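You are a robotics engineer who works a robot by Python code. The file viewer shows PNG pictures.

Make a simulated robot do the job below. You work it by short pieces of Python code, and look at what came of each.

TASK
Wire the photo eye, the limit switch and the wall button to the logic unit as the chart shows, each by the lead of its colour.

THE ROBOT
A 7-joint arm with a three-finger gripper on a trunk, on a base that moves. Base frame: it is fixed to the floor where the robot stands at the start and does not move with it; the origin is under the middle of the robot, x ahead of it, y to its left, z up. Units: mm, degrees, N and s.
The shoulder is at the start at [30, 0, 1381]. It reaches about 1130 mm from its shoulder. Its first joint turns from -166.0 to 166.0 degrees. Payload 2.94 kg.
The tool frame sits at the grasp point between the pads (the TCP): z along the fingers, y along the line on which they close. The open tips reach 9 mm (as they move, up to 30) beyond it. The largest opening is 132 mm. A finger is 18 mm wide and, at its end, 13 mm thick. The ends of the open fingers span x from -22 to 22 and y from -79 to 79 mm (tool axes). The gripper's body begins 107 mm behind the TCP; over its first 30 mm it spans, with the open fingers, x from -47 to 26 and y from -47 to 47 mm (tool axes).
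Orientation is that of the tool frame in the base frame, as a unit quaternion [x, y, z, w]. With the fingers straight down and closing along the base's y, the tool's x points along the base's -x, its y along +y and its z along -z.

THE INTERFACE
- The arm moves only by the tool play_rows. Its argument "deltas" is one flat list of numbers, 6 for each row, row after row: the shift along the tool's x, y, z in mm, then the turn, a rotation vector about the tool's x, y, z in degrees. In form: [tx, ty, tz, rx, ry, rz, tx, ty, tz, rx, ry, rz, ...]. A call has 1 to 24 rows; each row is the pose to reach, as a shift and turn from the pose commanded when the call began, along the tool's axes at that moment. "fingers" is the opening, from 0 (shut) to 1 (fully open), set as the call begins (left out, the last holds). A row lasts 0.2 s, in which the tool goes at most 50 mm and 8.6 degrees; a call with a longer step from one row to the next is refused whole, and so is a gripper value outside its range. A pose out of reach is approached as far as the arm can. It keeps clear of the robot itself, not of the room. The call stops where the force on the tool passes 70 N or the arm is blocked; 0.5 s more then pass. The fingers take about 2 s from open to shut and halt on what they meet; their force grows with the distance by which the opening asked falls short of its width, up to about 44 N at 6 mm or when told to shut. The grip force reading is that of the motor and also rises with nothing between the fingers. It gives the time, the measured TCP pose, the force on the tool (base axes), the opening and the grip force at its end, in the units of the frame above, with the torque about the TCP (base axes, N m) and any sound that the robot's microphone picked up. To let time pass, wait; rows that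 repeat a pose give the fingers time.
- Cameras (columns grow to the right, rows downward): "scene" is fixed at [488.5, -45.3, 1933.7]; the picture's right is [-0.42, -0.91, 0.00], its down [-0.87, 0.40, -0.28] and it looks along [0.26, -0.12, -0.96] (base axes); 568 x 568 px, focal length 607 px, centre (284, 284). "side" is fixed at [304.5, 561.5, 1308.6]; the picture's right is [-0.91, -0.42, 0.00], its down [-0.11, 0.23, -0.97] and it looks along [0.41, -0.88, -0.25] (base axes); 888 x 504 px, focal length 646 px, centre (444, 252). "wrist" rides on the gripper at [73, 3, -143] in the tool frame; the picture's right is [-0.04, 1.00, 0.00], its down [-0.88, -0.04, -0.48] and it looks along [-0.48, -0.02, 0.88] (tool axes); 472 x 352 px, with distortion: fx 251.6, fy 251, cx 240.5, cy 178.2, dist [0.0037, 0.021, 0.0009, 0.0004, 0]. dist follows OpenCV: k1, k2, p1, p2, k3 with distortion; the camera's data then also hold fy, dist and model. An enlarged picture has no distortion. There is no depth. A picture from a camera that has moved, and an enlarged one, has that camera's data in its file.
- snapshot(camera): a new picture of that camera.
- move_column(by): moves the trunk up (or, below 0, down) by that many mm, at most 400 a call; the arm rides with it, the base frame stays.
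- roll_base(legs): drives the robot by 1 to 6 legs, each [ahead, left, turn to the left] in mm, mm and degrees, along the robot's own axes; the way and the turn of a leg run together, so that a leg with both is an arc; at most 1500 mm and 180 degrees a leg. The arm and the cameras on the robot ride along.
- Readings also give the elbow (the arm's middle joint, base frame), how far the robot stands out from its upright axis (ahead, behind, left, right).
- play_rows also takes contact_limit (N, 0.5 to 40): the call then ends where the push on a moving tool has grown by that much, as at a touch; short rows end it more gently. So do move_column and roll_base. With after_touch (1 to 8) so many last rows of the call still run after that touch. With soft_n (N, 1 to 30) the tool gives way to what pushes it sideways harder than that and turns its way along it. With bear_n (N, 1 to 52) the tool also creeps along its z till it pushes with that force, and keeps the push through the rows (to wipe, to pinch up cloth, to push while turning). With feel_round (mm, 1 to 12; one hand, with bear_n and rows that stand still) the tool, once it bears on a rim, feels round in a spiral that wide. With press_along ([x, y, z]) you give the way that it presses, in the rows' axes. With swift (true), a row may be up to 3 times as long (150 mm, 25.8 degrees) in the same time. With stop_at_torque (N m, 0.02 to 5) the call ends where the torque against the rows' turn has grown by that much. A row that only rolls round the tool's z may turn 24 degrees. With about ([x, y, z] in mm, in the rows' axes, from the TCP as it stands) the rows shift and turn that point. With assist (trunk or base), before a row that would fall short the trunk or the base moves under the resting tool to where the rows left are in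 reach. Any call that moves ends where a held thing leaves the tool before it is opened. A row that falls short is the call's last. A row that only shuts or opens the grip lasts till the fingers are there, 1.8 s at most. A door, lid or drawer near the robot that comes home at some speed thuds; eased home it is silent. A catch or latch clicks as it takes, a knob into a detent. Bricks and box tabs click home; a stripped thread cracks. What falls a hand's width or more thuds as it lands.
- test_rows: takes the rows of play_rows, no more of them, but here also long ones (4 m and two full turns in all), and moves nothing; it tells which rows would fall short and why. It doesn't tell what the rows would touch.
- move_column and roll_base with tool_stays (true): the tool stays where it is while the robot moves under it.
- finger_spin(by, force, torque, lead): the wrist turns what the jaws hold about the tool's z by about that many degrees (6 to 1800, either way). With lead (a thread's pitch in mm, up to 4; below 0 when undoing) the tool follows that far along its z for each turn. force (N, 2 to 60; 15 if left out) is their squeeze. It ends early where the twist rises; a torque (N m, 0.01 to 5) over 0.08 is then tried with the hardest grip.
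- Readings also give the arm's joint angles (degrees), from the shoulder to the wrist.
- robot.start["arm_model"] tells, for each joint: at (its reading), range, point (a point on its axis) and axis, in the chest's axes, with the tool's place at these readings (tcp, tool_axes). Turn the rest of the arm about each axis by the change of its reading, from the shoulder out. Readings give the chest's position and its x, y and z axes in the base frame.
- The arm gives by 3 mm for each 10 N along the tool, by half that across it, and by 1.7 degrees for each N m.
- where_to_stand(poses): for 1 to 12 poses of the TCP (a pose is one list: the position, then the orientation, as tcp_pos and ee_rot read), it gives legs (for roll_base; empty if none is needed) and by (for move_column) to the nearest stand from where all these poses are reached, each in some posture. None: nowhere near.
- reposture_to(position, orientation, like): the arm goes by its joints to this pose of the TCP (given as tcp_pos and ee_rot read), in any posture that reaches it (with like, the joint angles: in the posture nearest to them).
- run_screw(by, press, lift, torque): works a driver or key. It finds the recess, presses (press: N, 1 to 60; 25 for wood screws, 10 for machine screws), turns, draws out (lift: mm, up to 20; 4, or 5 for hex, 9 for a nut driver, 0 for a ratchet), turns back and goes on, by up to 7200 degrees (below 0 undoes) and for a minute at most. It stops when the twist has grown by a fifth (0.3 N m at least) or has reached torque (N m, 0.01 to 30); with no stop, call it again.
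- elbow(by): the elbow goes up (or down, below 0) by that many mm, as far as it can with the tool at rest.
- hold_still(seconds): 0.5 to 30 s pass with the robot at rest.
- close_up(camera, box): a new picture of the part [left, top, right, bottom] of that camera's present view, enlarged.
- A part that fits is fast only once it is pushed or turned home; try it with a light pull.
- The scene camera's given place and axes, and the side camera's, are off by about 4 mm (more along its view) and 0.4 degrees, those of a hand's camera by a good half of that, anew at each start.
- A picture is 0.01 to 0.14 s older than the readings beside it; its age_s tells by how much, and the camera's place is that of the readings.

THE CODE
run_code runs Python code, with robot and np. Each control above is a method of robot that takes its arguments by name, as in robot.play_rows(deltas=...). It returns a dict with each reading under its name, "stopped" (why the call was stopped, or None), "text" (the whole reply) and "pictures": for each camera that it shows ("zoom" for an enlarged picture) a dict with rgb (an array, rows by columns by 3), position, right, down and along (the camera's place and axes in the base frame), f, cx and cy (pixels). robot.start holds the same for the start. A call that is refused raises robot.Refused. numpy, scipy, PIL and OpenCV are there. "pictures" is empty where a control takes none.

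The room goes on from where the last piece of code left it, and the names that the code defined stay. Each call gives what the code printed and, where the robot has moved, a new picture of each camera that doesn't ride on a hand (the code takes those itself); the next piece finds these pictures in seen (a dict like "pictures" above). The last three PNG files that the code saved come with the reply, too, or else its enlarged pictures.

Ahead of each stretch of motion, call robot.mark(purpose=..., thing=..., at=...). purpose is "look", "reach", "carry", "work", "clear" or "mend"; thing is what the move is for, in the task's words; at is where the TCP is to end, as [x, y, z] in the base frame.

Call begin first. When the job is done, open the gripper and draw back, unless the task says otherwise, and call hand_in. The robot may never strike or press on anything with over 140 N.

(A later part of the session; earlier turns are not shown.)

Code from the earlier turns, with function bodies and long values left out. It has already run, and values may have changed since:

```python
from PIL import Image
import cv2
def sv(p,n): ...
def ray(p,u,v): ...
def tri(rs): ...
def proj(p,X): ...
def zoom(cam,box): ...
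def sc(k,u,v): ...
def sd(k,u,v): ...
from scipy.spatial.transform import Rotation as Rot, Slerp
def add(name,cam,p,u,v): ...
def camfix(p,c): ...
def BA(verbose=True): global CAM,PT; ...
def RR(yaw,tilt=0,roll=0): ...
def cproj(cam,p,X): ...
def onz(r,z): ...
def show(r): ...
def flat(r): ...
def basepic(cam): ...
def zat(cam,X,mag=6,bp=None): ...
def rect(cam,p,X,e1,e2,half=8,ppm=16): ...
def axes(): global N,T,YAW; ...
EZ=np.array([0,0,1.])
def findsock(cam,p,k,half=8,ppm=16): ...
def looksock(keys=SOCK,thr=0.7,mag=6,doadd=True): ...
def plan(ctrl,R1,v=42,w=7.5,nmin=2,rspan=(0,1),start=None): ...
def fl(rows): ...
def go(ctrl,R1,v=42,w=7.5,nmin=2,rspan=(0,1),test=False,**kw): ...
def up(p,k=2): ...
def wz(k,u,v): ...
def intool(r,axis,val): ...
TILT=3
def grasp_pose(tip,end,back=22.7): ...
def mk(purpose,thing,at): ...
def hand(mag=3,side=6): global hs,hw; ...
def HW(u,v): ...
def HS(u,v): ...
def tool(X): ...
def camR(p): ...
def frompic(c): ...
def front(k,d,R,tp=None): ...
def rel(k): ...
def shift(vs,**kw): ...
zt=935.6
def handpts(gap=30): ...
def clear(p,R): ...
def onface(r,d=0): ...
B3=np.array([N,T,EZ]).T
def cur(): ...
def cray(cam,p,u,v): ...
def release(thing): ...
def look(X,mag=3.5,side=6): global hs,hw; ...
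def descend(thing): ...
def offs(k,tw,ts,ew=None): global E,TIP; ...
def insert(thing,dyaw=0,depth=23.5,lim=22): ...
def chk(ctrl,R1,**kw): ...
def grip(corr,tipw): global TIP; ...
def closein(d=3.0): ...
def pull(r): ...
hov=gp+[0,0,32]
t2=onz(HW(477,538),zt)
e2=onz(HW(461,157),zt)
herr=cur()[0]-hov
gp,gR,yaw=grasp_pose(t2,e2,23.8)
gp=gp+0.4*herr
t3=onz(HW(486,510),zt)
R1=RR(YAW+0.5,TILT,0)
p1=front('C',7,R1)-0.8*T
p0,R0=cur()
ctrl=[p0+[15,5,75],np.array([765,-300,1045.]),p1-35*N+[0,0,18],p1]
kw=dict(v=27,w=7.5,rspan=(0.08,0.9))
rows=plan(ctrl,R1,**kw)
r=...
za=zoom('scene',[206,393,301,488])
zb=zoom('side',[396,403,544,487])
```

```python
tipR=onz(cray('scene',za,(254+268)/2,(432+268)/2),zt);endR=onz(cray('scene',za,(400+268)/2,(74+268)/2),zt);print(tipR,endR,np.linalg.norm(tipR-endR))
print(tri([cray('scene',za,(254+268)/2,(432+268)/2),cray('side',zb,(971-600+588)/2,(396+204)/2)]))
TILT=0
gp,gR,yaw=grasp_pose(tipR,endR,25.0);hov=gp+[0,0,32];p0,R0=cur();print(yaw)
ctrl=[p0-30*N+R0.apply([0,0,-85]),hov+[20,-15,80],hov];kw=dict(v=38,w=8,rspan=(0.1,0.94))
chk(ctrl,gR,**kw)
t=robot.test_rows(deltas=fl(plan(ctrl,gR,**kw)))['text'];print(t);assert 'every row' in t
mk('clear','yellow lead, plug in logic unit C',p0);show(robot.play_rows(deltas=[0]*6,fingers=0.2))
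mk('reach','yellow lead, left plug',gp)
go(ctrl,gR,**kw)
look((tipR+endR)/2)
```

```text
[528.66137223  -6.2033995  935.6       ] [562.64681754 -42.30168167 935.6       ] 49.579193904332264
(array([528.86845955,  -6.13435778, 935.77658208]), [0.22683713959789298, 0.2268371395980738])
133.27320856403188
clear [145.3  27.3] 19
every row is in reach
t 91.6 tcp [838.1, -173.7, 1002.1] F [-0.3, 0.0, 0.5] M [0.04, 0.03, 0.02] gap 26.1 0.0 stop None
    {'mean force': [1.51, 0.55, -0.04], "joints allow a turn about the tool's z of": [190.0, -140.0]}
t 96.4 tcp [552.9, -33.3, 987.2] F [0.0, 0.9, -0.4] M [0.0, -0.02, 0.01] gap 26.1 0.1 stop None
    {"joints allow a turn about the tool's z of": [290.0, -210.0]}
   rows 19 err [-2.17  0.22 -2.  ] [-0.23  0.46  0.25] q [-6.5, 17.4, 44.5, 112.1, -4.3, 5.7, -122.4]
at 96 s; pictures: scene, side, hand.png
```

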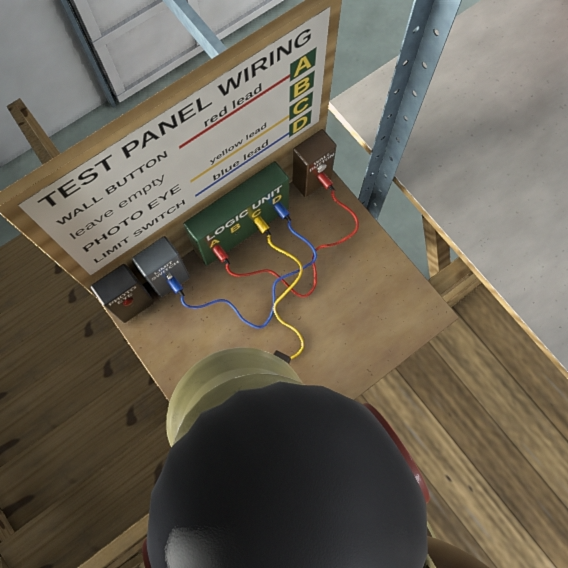

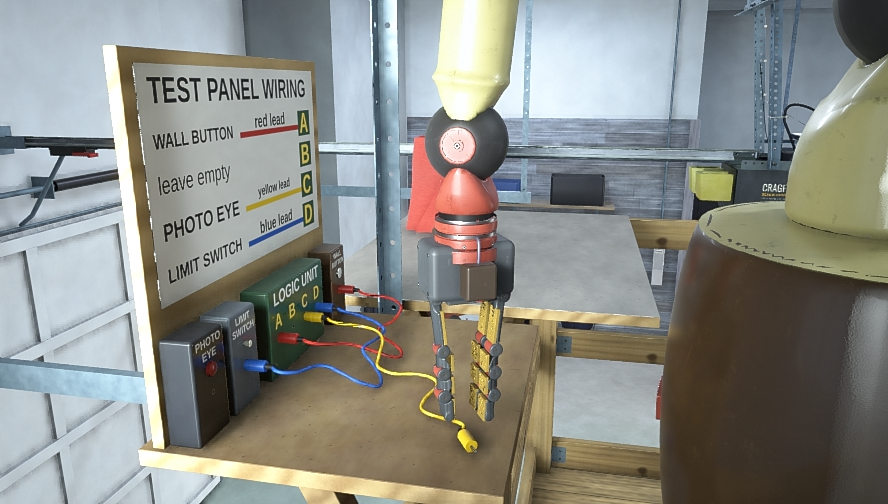

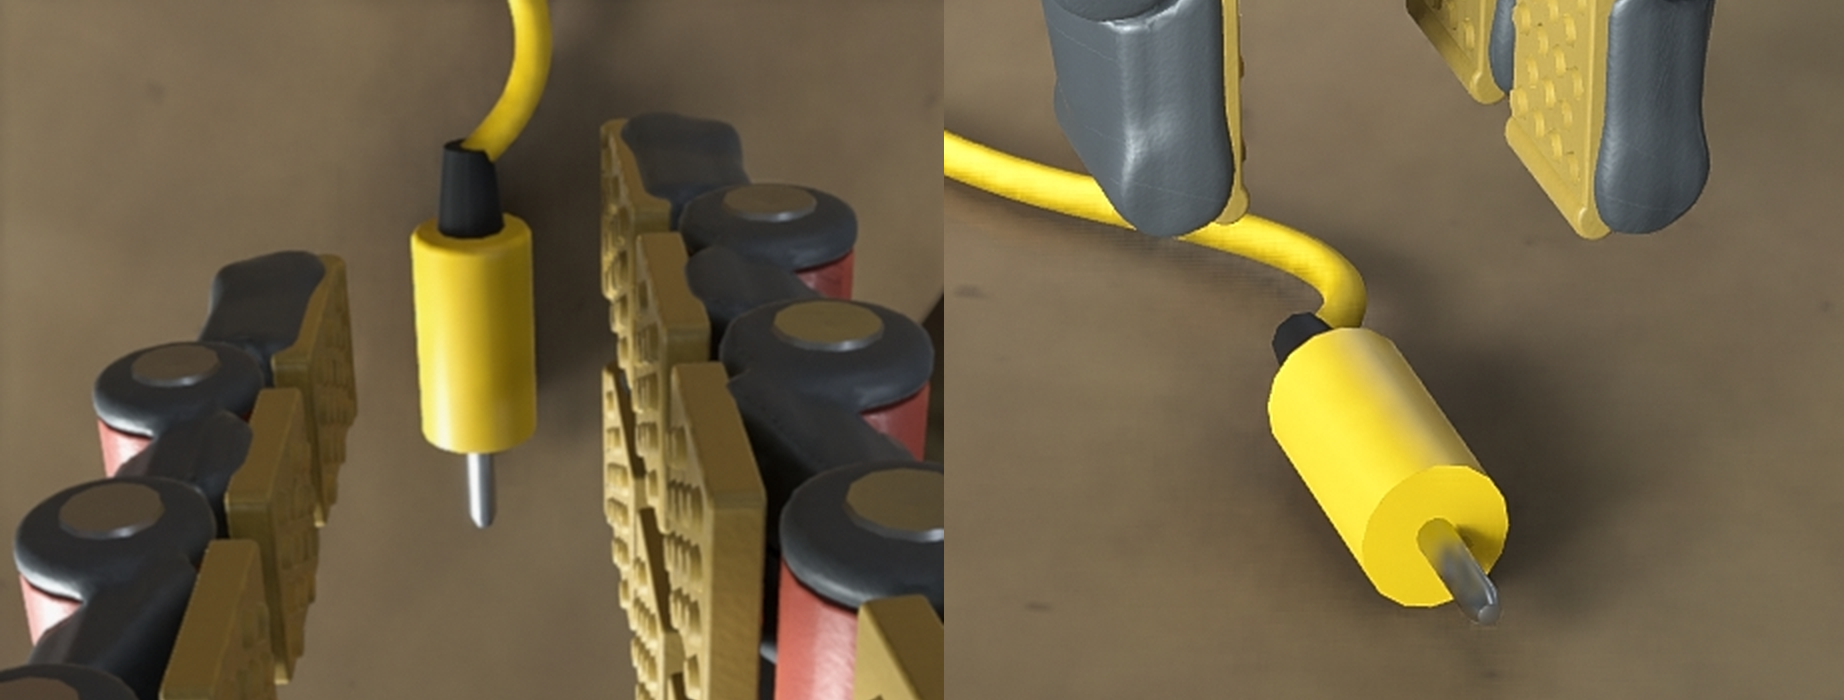

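```python
t2=onz(HW(483,528),zt);e2=onz(HW(468,147),zt);print(t2-tipR,e2-endR)
print('bulbs',intool(HS(1595,220),0,-21.5),intool(HS(1229,205),0,-8.5))
herr=cur()[0]-hov
gp,gR,yaw=grasp_pose(t2,e2,25.2);gp[2]=955.0;gp=gp+0.4*herr;print(gp,yaw)
r=descend('yellow lead, left plug')
```

```text
[-0.45647244  0.62689538  0.        ] [-0.70189438  0.00012482  0.        ]
bulbs [-21.5         13.97449803  23.24743021] [ -8.5        -16.12975965  23.29572786]
[553.61200156 -34.08552323 954.19998332] 132.57429641270713
t 98.4 tcp [554.4, -34.0, 955.4] F [0.1, 0.6, -0.9] M [-0.01, 0.02, -0.01] gap 26.3 0.0 stop None
    {"joints allow a turn about the tool's z of": [360.0, -210.0]}
   rows 7 err [ 0.5  -0.71  1.36] [ 0.11  0.22 -0.11] q [-6.1, 22.0, 45.5, 109.6, -0.9, 2.4, -125.7]
at 98 s; pictures: scene, side, hand.png
```

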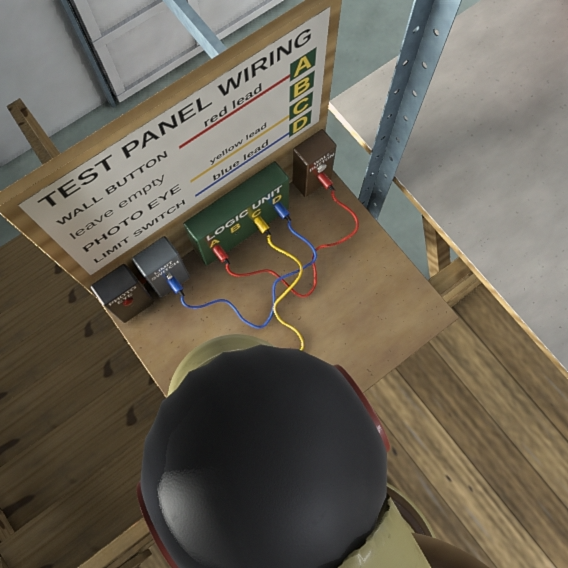

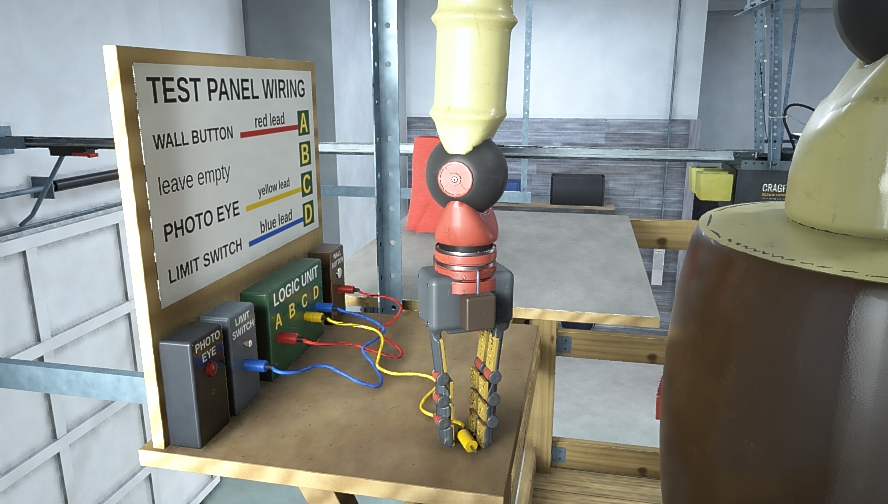

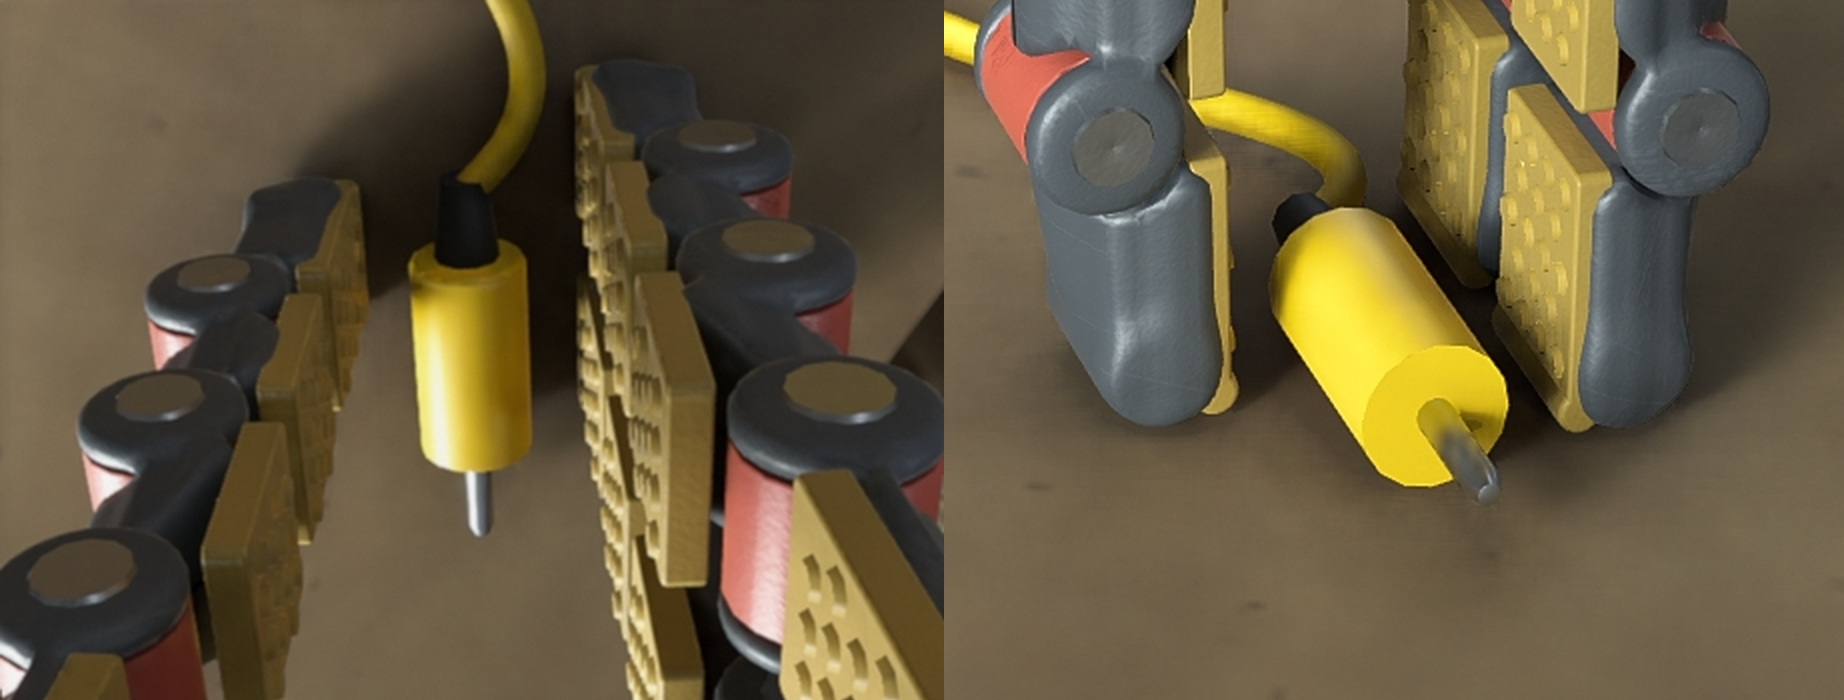

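```python
t3=onz(HW(481,537),zt);print(tool(t3),'bulbs',intool(HS(1579,414),0,-21.5))
grip([0,0,0],t3)
R1=RR(YAW+0.5,0,8);p1=front('PE',8,R1);p0,R0=cur()
ctrl=[p0+[10,10,65],np.array([650,50,1012.]),p1-40*N+[0,0,2],p1];kw=dict(v=27,w=7.5,rspan=(0.1,0.92))
chk(ctrl,R1,**kw)
t=robot.test_rows(deltas=fl(plan(ctrl,R1,**kw)))['text'];print(t);assert 'every row' in t
mk('carry','yellow lead, left plug to the photo eye',p1)
go(ctrl,R1,**kw);hand()
```

```text
[-39.37622989  -0.61186119  19.81235745] bulbs [-21.5         14.09567669  24.24989621]
t 99.6 tcp [554.2, -33.6, 954.9] F [-0.2, 1.0, -0.1] M [-0.01, -0.01, 0.02] gap 13.5 44.3 stop None
    {'mean force': [-0.02, -0.11, -0.1], "joints allow a turn about the tool's z of": [360.0, -210.0]}
TIP [-38.92947167  -0.79634526  19.17399793]
clear [351.5  38. ] 20
every row is in reach
t 104.2 tcp [763.3, 64.3, 1004.6] F [0.1, 1.4, 0.1] M [-0.01, -0.03, 0.04] gap 13.5 44.0 stop None
    {"joints allow a turn about the tool's z of": [150.0, -190.0]}
   rows 20 err [-0.47 -0.73  1.97] [ 0.03 -0.47  0.2 ] q [-17.1, 31.5, 39.5, 78.0, -15.5, 31.7, 17.4]
at 105 s; pictures: scene, side, hand.png
```

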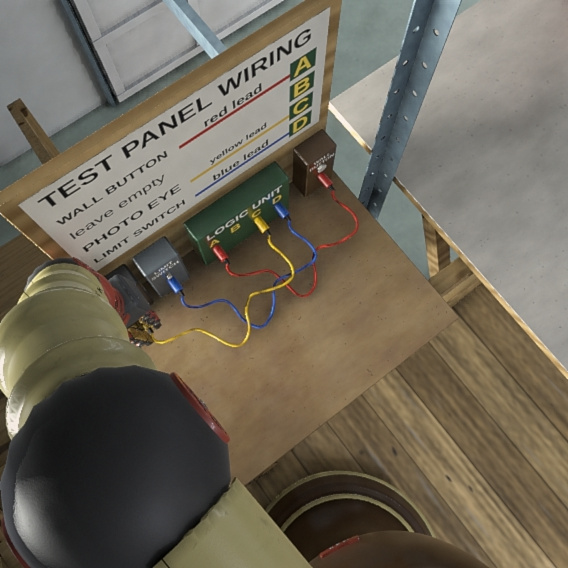

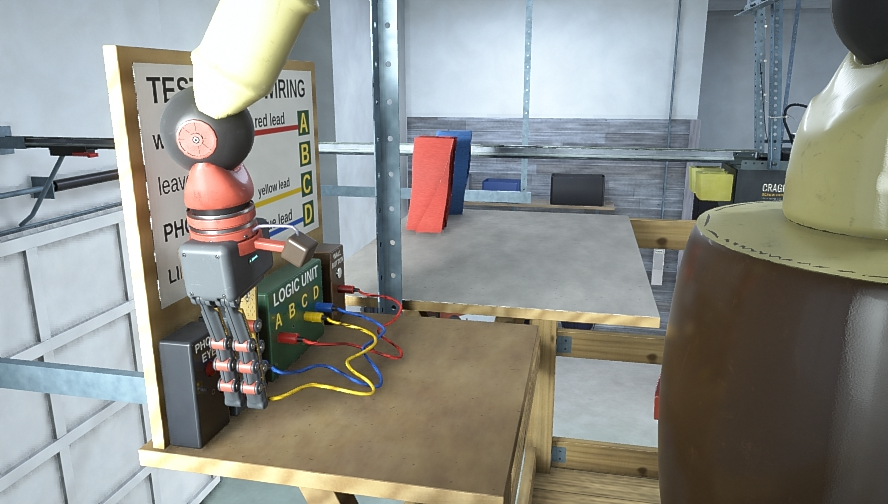

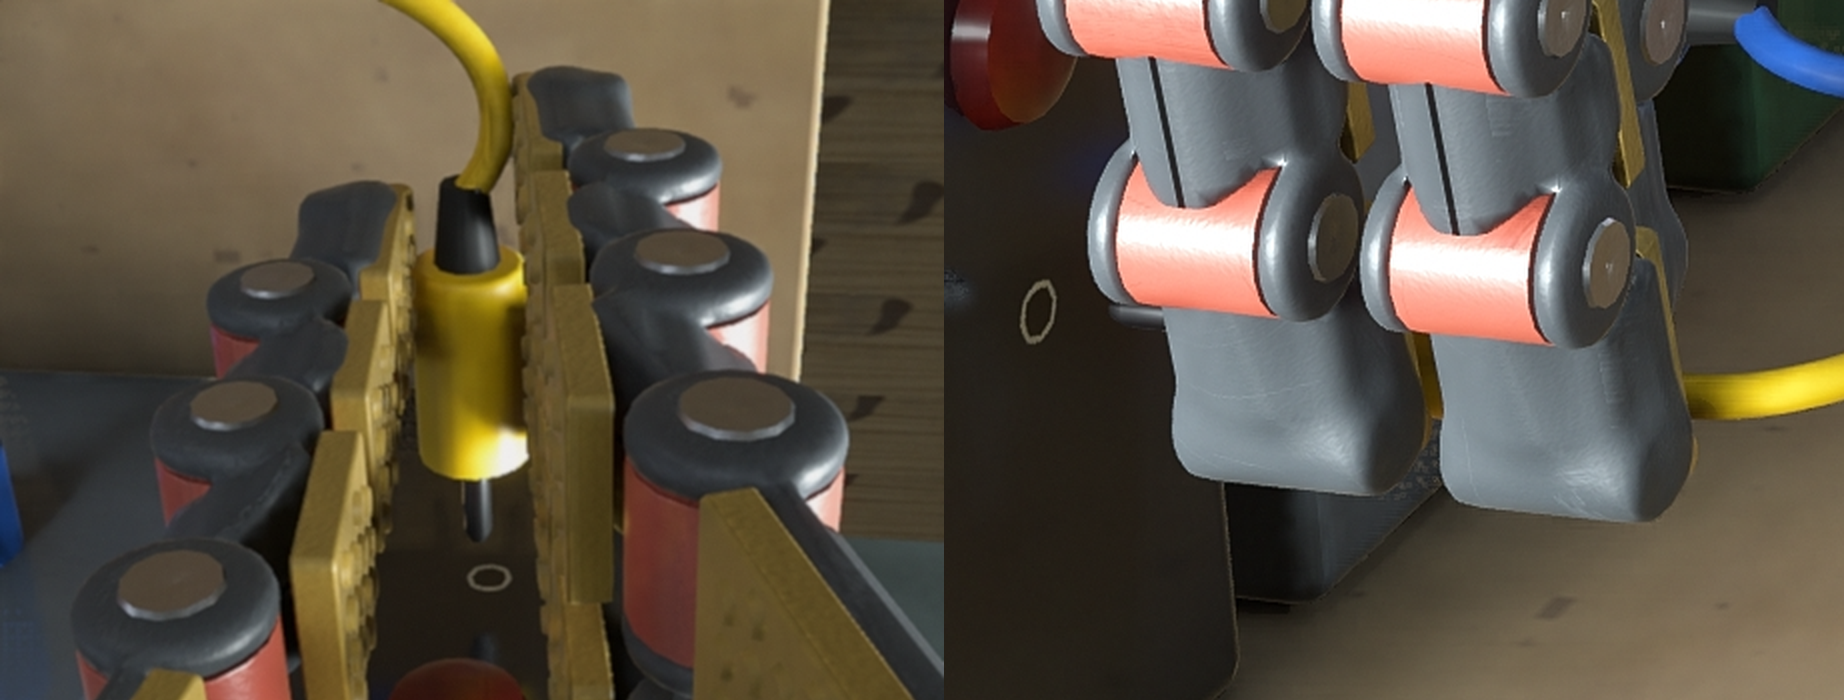

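```python
offs('PE',(480,543),(1109,310),(464,184))
assert abs(E[1])<2.2 and abs(E[2])<2.2 and E[0]<-2.5
r=insert('yellow lead, left plug into the photo eye');print(rel('PE'))
if r.get('heard')=='snap': r=pull(r);print(rel('PE'))
hand()
```

```text
socket px [489.6 577.8] 0.93 [1038.6  312. ] sk-PT [-1.15  0.54  0.2 ] [0.53 0.24] E [-6.27 -1.05  0.51] TIP [-40.26  -0.21  20.67]
len 50.51 yaw err 0.21
t 107.5 tcp [786.9, 70.2, 1002.1] F [-16.2, -2.0, 2.1] M [0.01, 0.25, 0.05] gap 13.5 44.3 stop None
    {"joints allow a turn about the tool's z of": [160.0, -180.0], 'heard': 'snap'}
[15.78  0.76 -1.75]
t 108.6 tcp [785.3, 70.4, 1001.0] F [3.4, 2.6, -0.7] M [0.06, -0.01, -0.02] gap 13.5 43.4 stop None
    {'mean force': [1.29, 1.91, -0.15], "joints allow a turn about the tool's z of": [150.0, -190.0]}
[15.06  0.94 -2.27]
at 109 s; pictures: scene, side, hand.png
```

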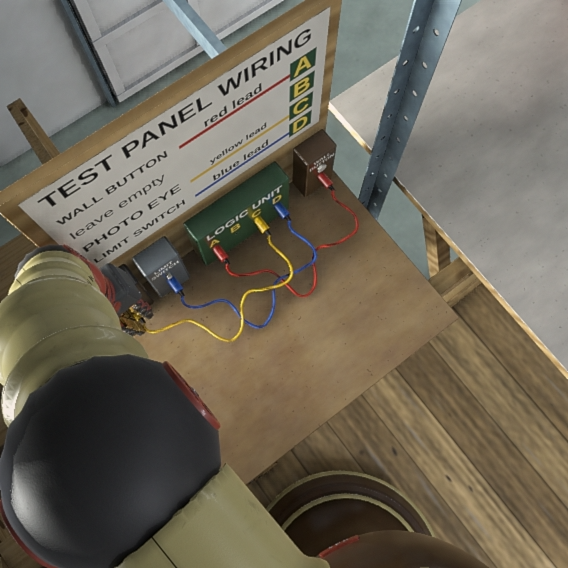

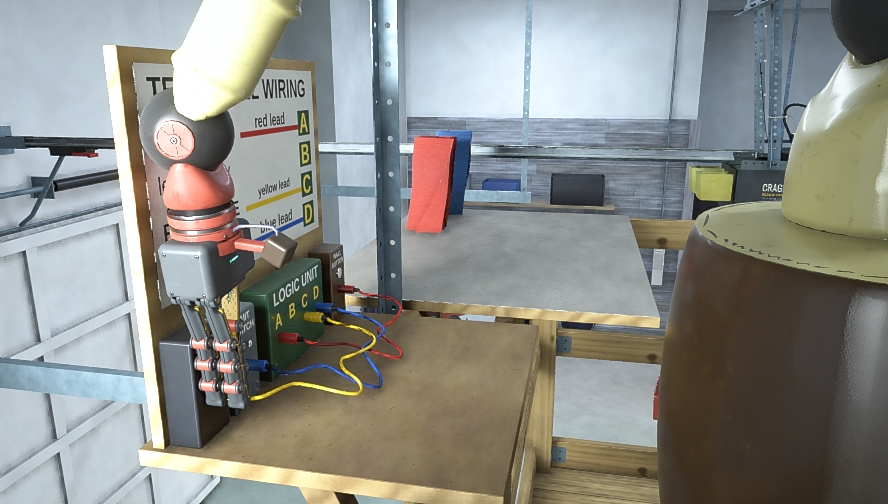

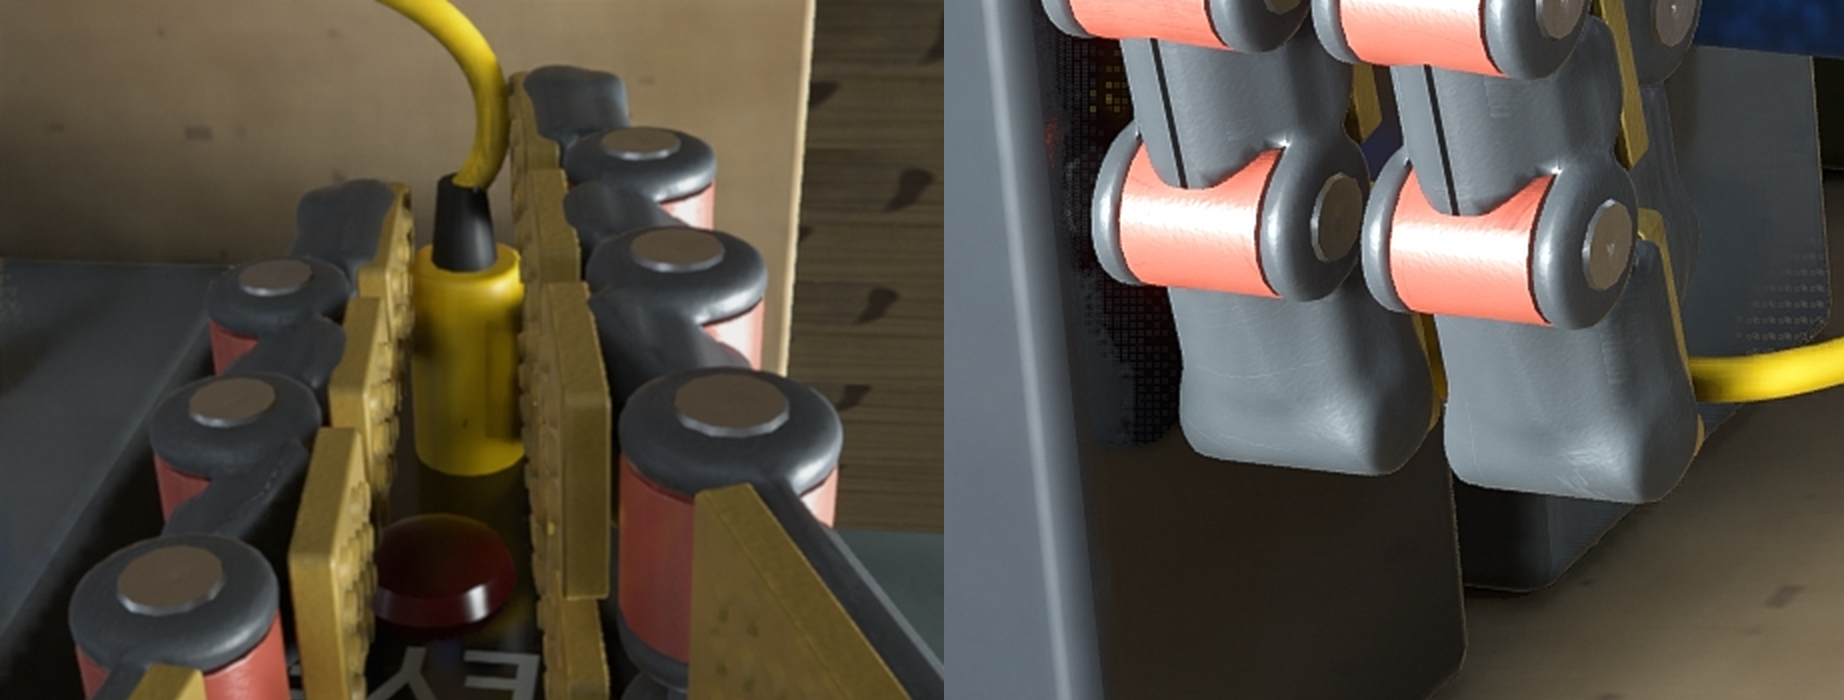

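```python
p0,R0=cur();pe=np.array([610,50,1170.])
mk('clear','yellow lead, plug in the photo eye',pe);show(robot.play_rows(deltas=[0]*6,fingers=0.22))
go([p0-35*N+R0.apply([0,0,-100]),pe],RR(YAW,0,0),v=38,fingers=1.0)
za=zoom('scene',[85,135,375,375]);zb=zoom('side',[155,240,420,450]);bp=basepic('wrist')
Image.fromarray(up(za)).save('a.png');Image.fromarray(up(zb)).save('b.png')
ims=[]
for k in ['PE','LS','A','C','D','WB']:
    p=zat('side',PT[k]-13*N,6);im=rect('side',p,PT[k]-15*N,-N,-EZ,28,10)
    for d in (0,26.3): cv2.line(im,(int((d+13)*10),150),(int((d+13)*10),410),(0,255,0),1)
    cv2.putText(im,k,(5,25),0,.9,(255,255,255),2);ims.append(im)
Image.fromarray(np.vstack([np.hstack(ims[:3]),np.hstack(ims[3:])])).save('c.png')
```

```text
t 110.4 tcp [782.1, 69.3, 1001.1] F [0.3, -0.1, -0.6] M [-0.01, -0.03, 0.03] gap 28.8 0.0 stop None
    {'mean force': [1.01, 0.44, -0.17], "joints allow a turn about the tool's z of": [150.0, -190.0]}
t 112.7 tcp [608.6, 51.0, 1170.2] F [-0.1, -0.5, -0.4] M [0.01, 0.04, 0.0] gap 131.7 0.0 stop None
    {"joints allow a turn about the tool's z of": [160.0, -170.0]}
   rows 9 err [-1.71  1.09  0.47] [ 0.17 -0.2   0.02] q [-16.4, -1.1, 39.3, 106.6, -0.1, 34.8, 4.1]
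at 113 s; pictures: scene, side, a.png, b.png, c.png
```

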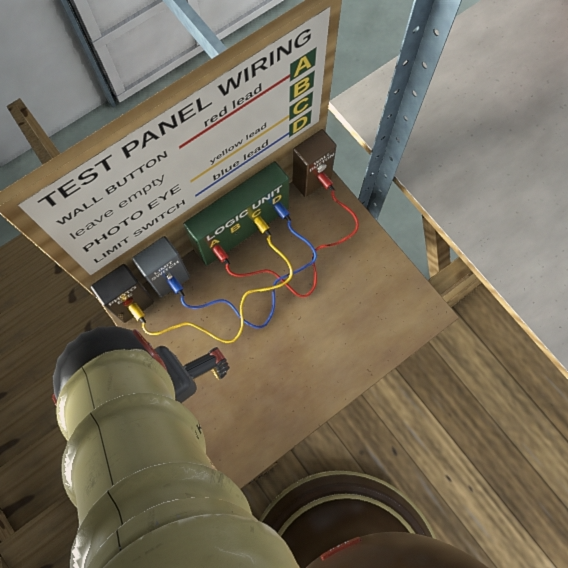

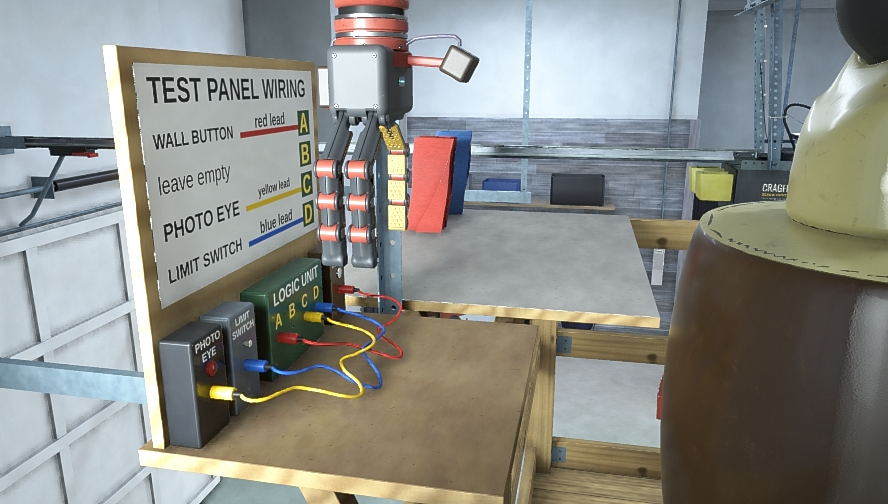

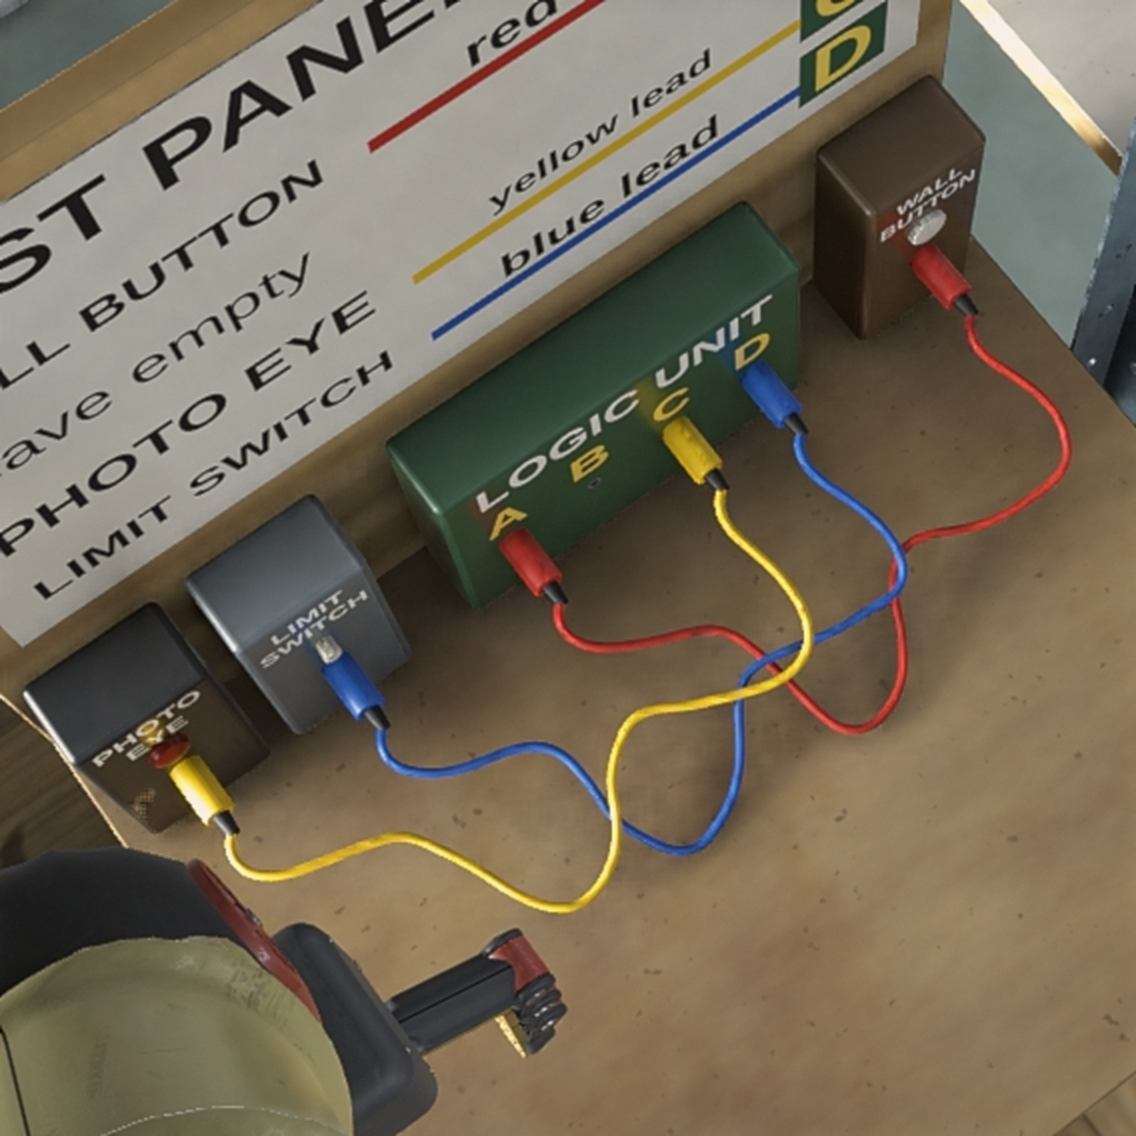

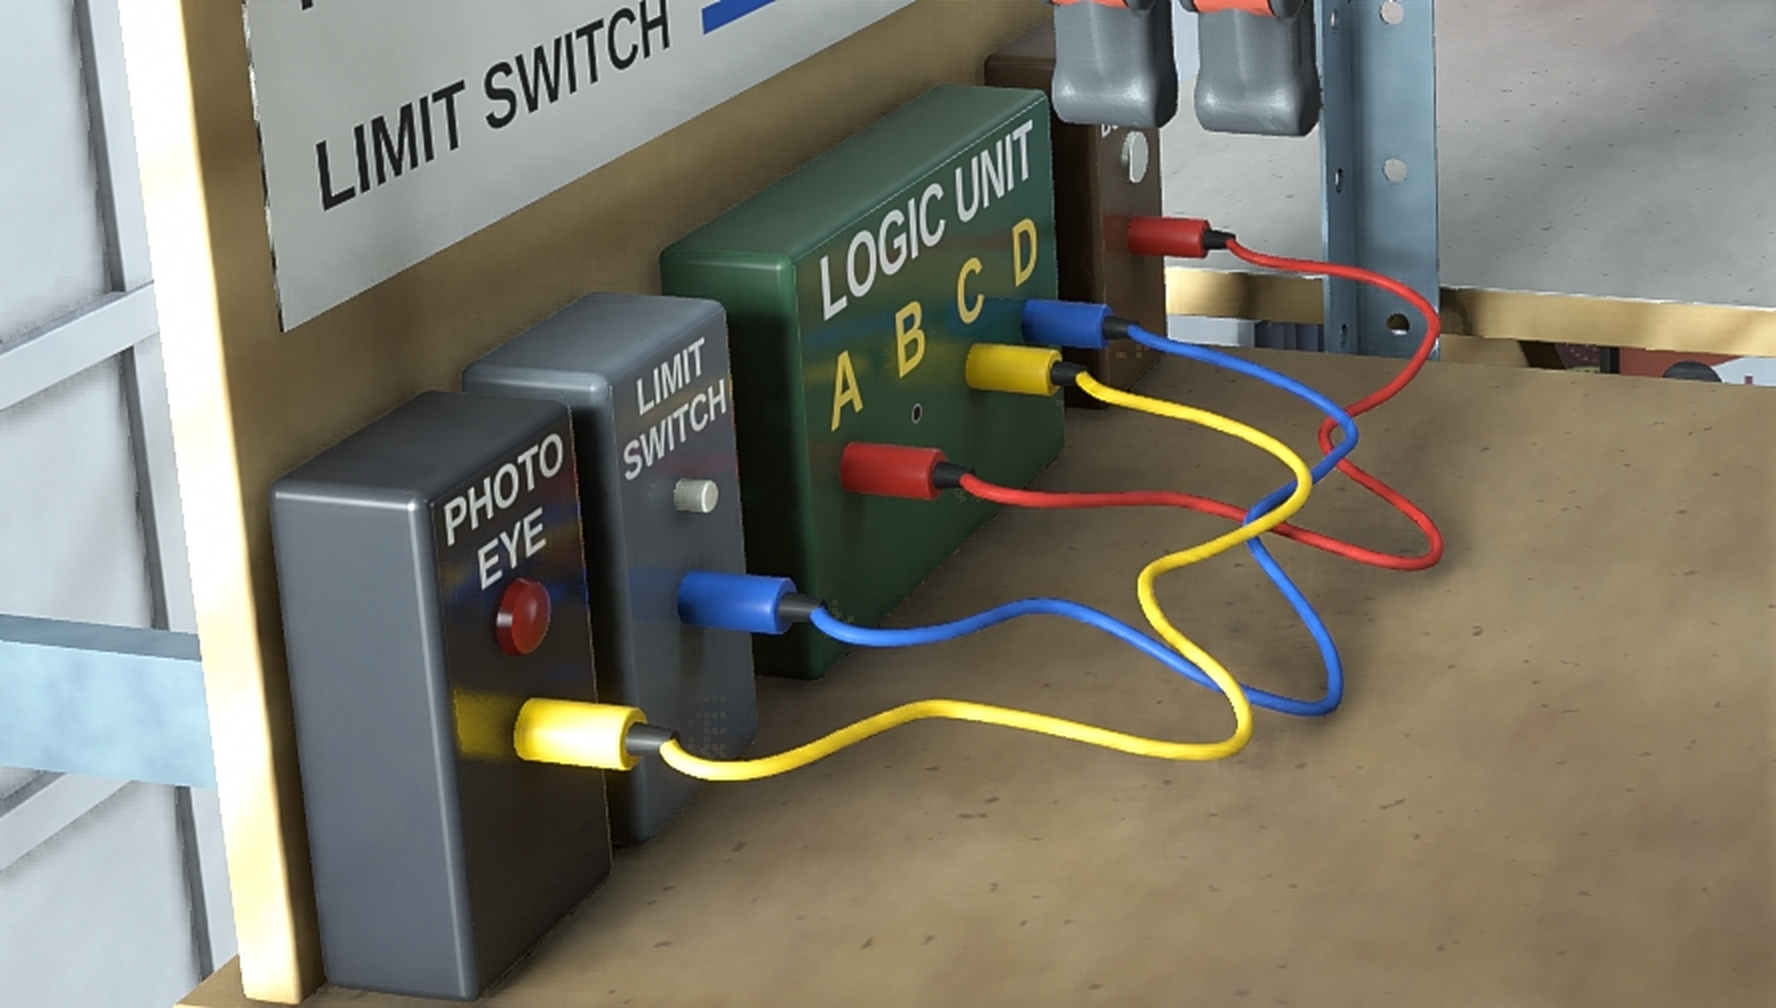

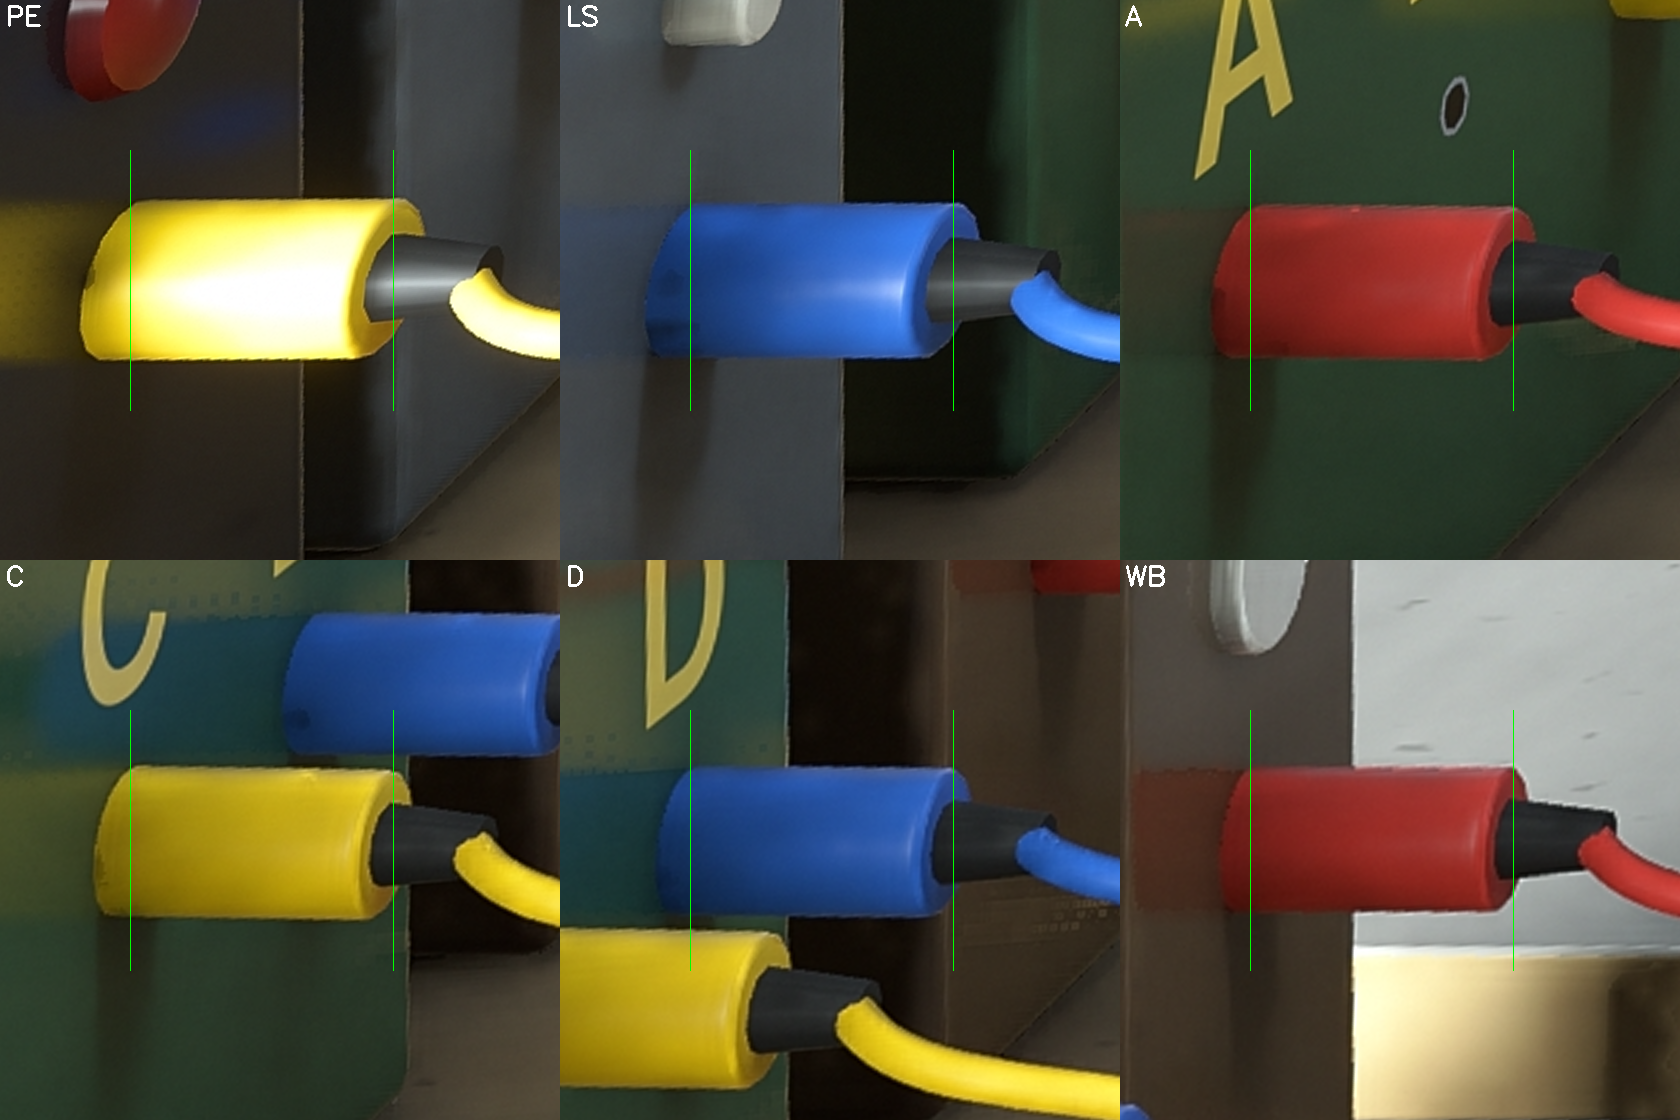

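Request:
hand_in()

```text
Handed in.
```

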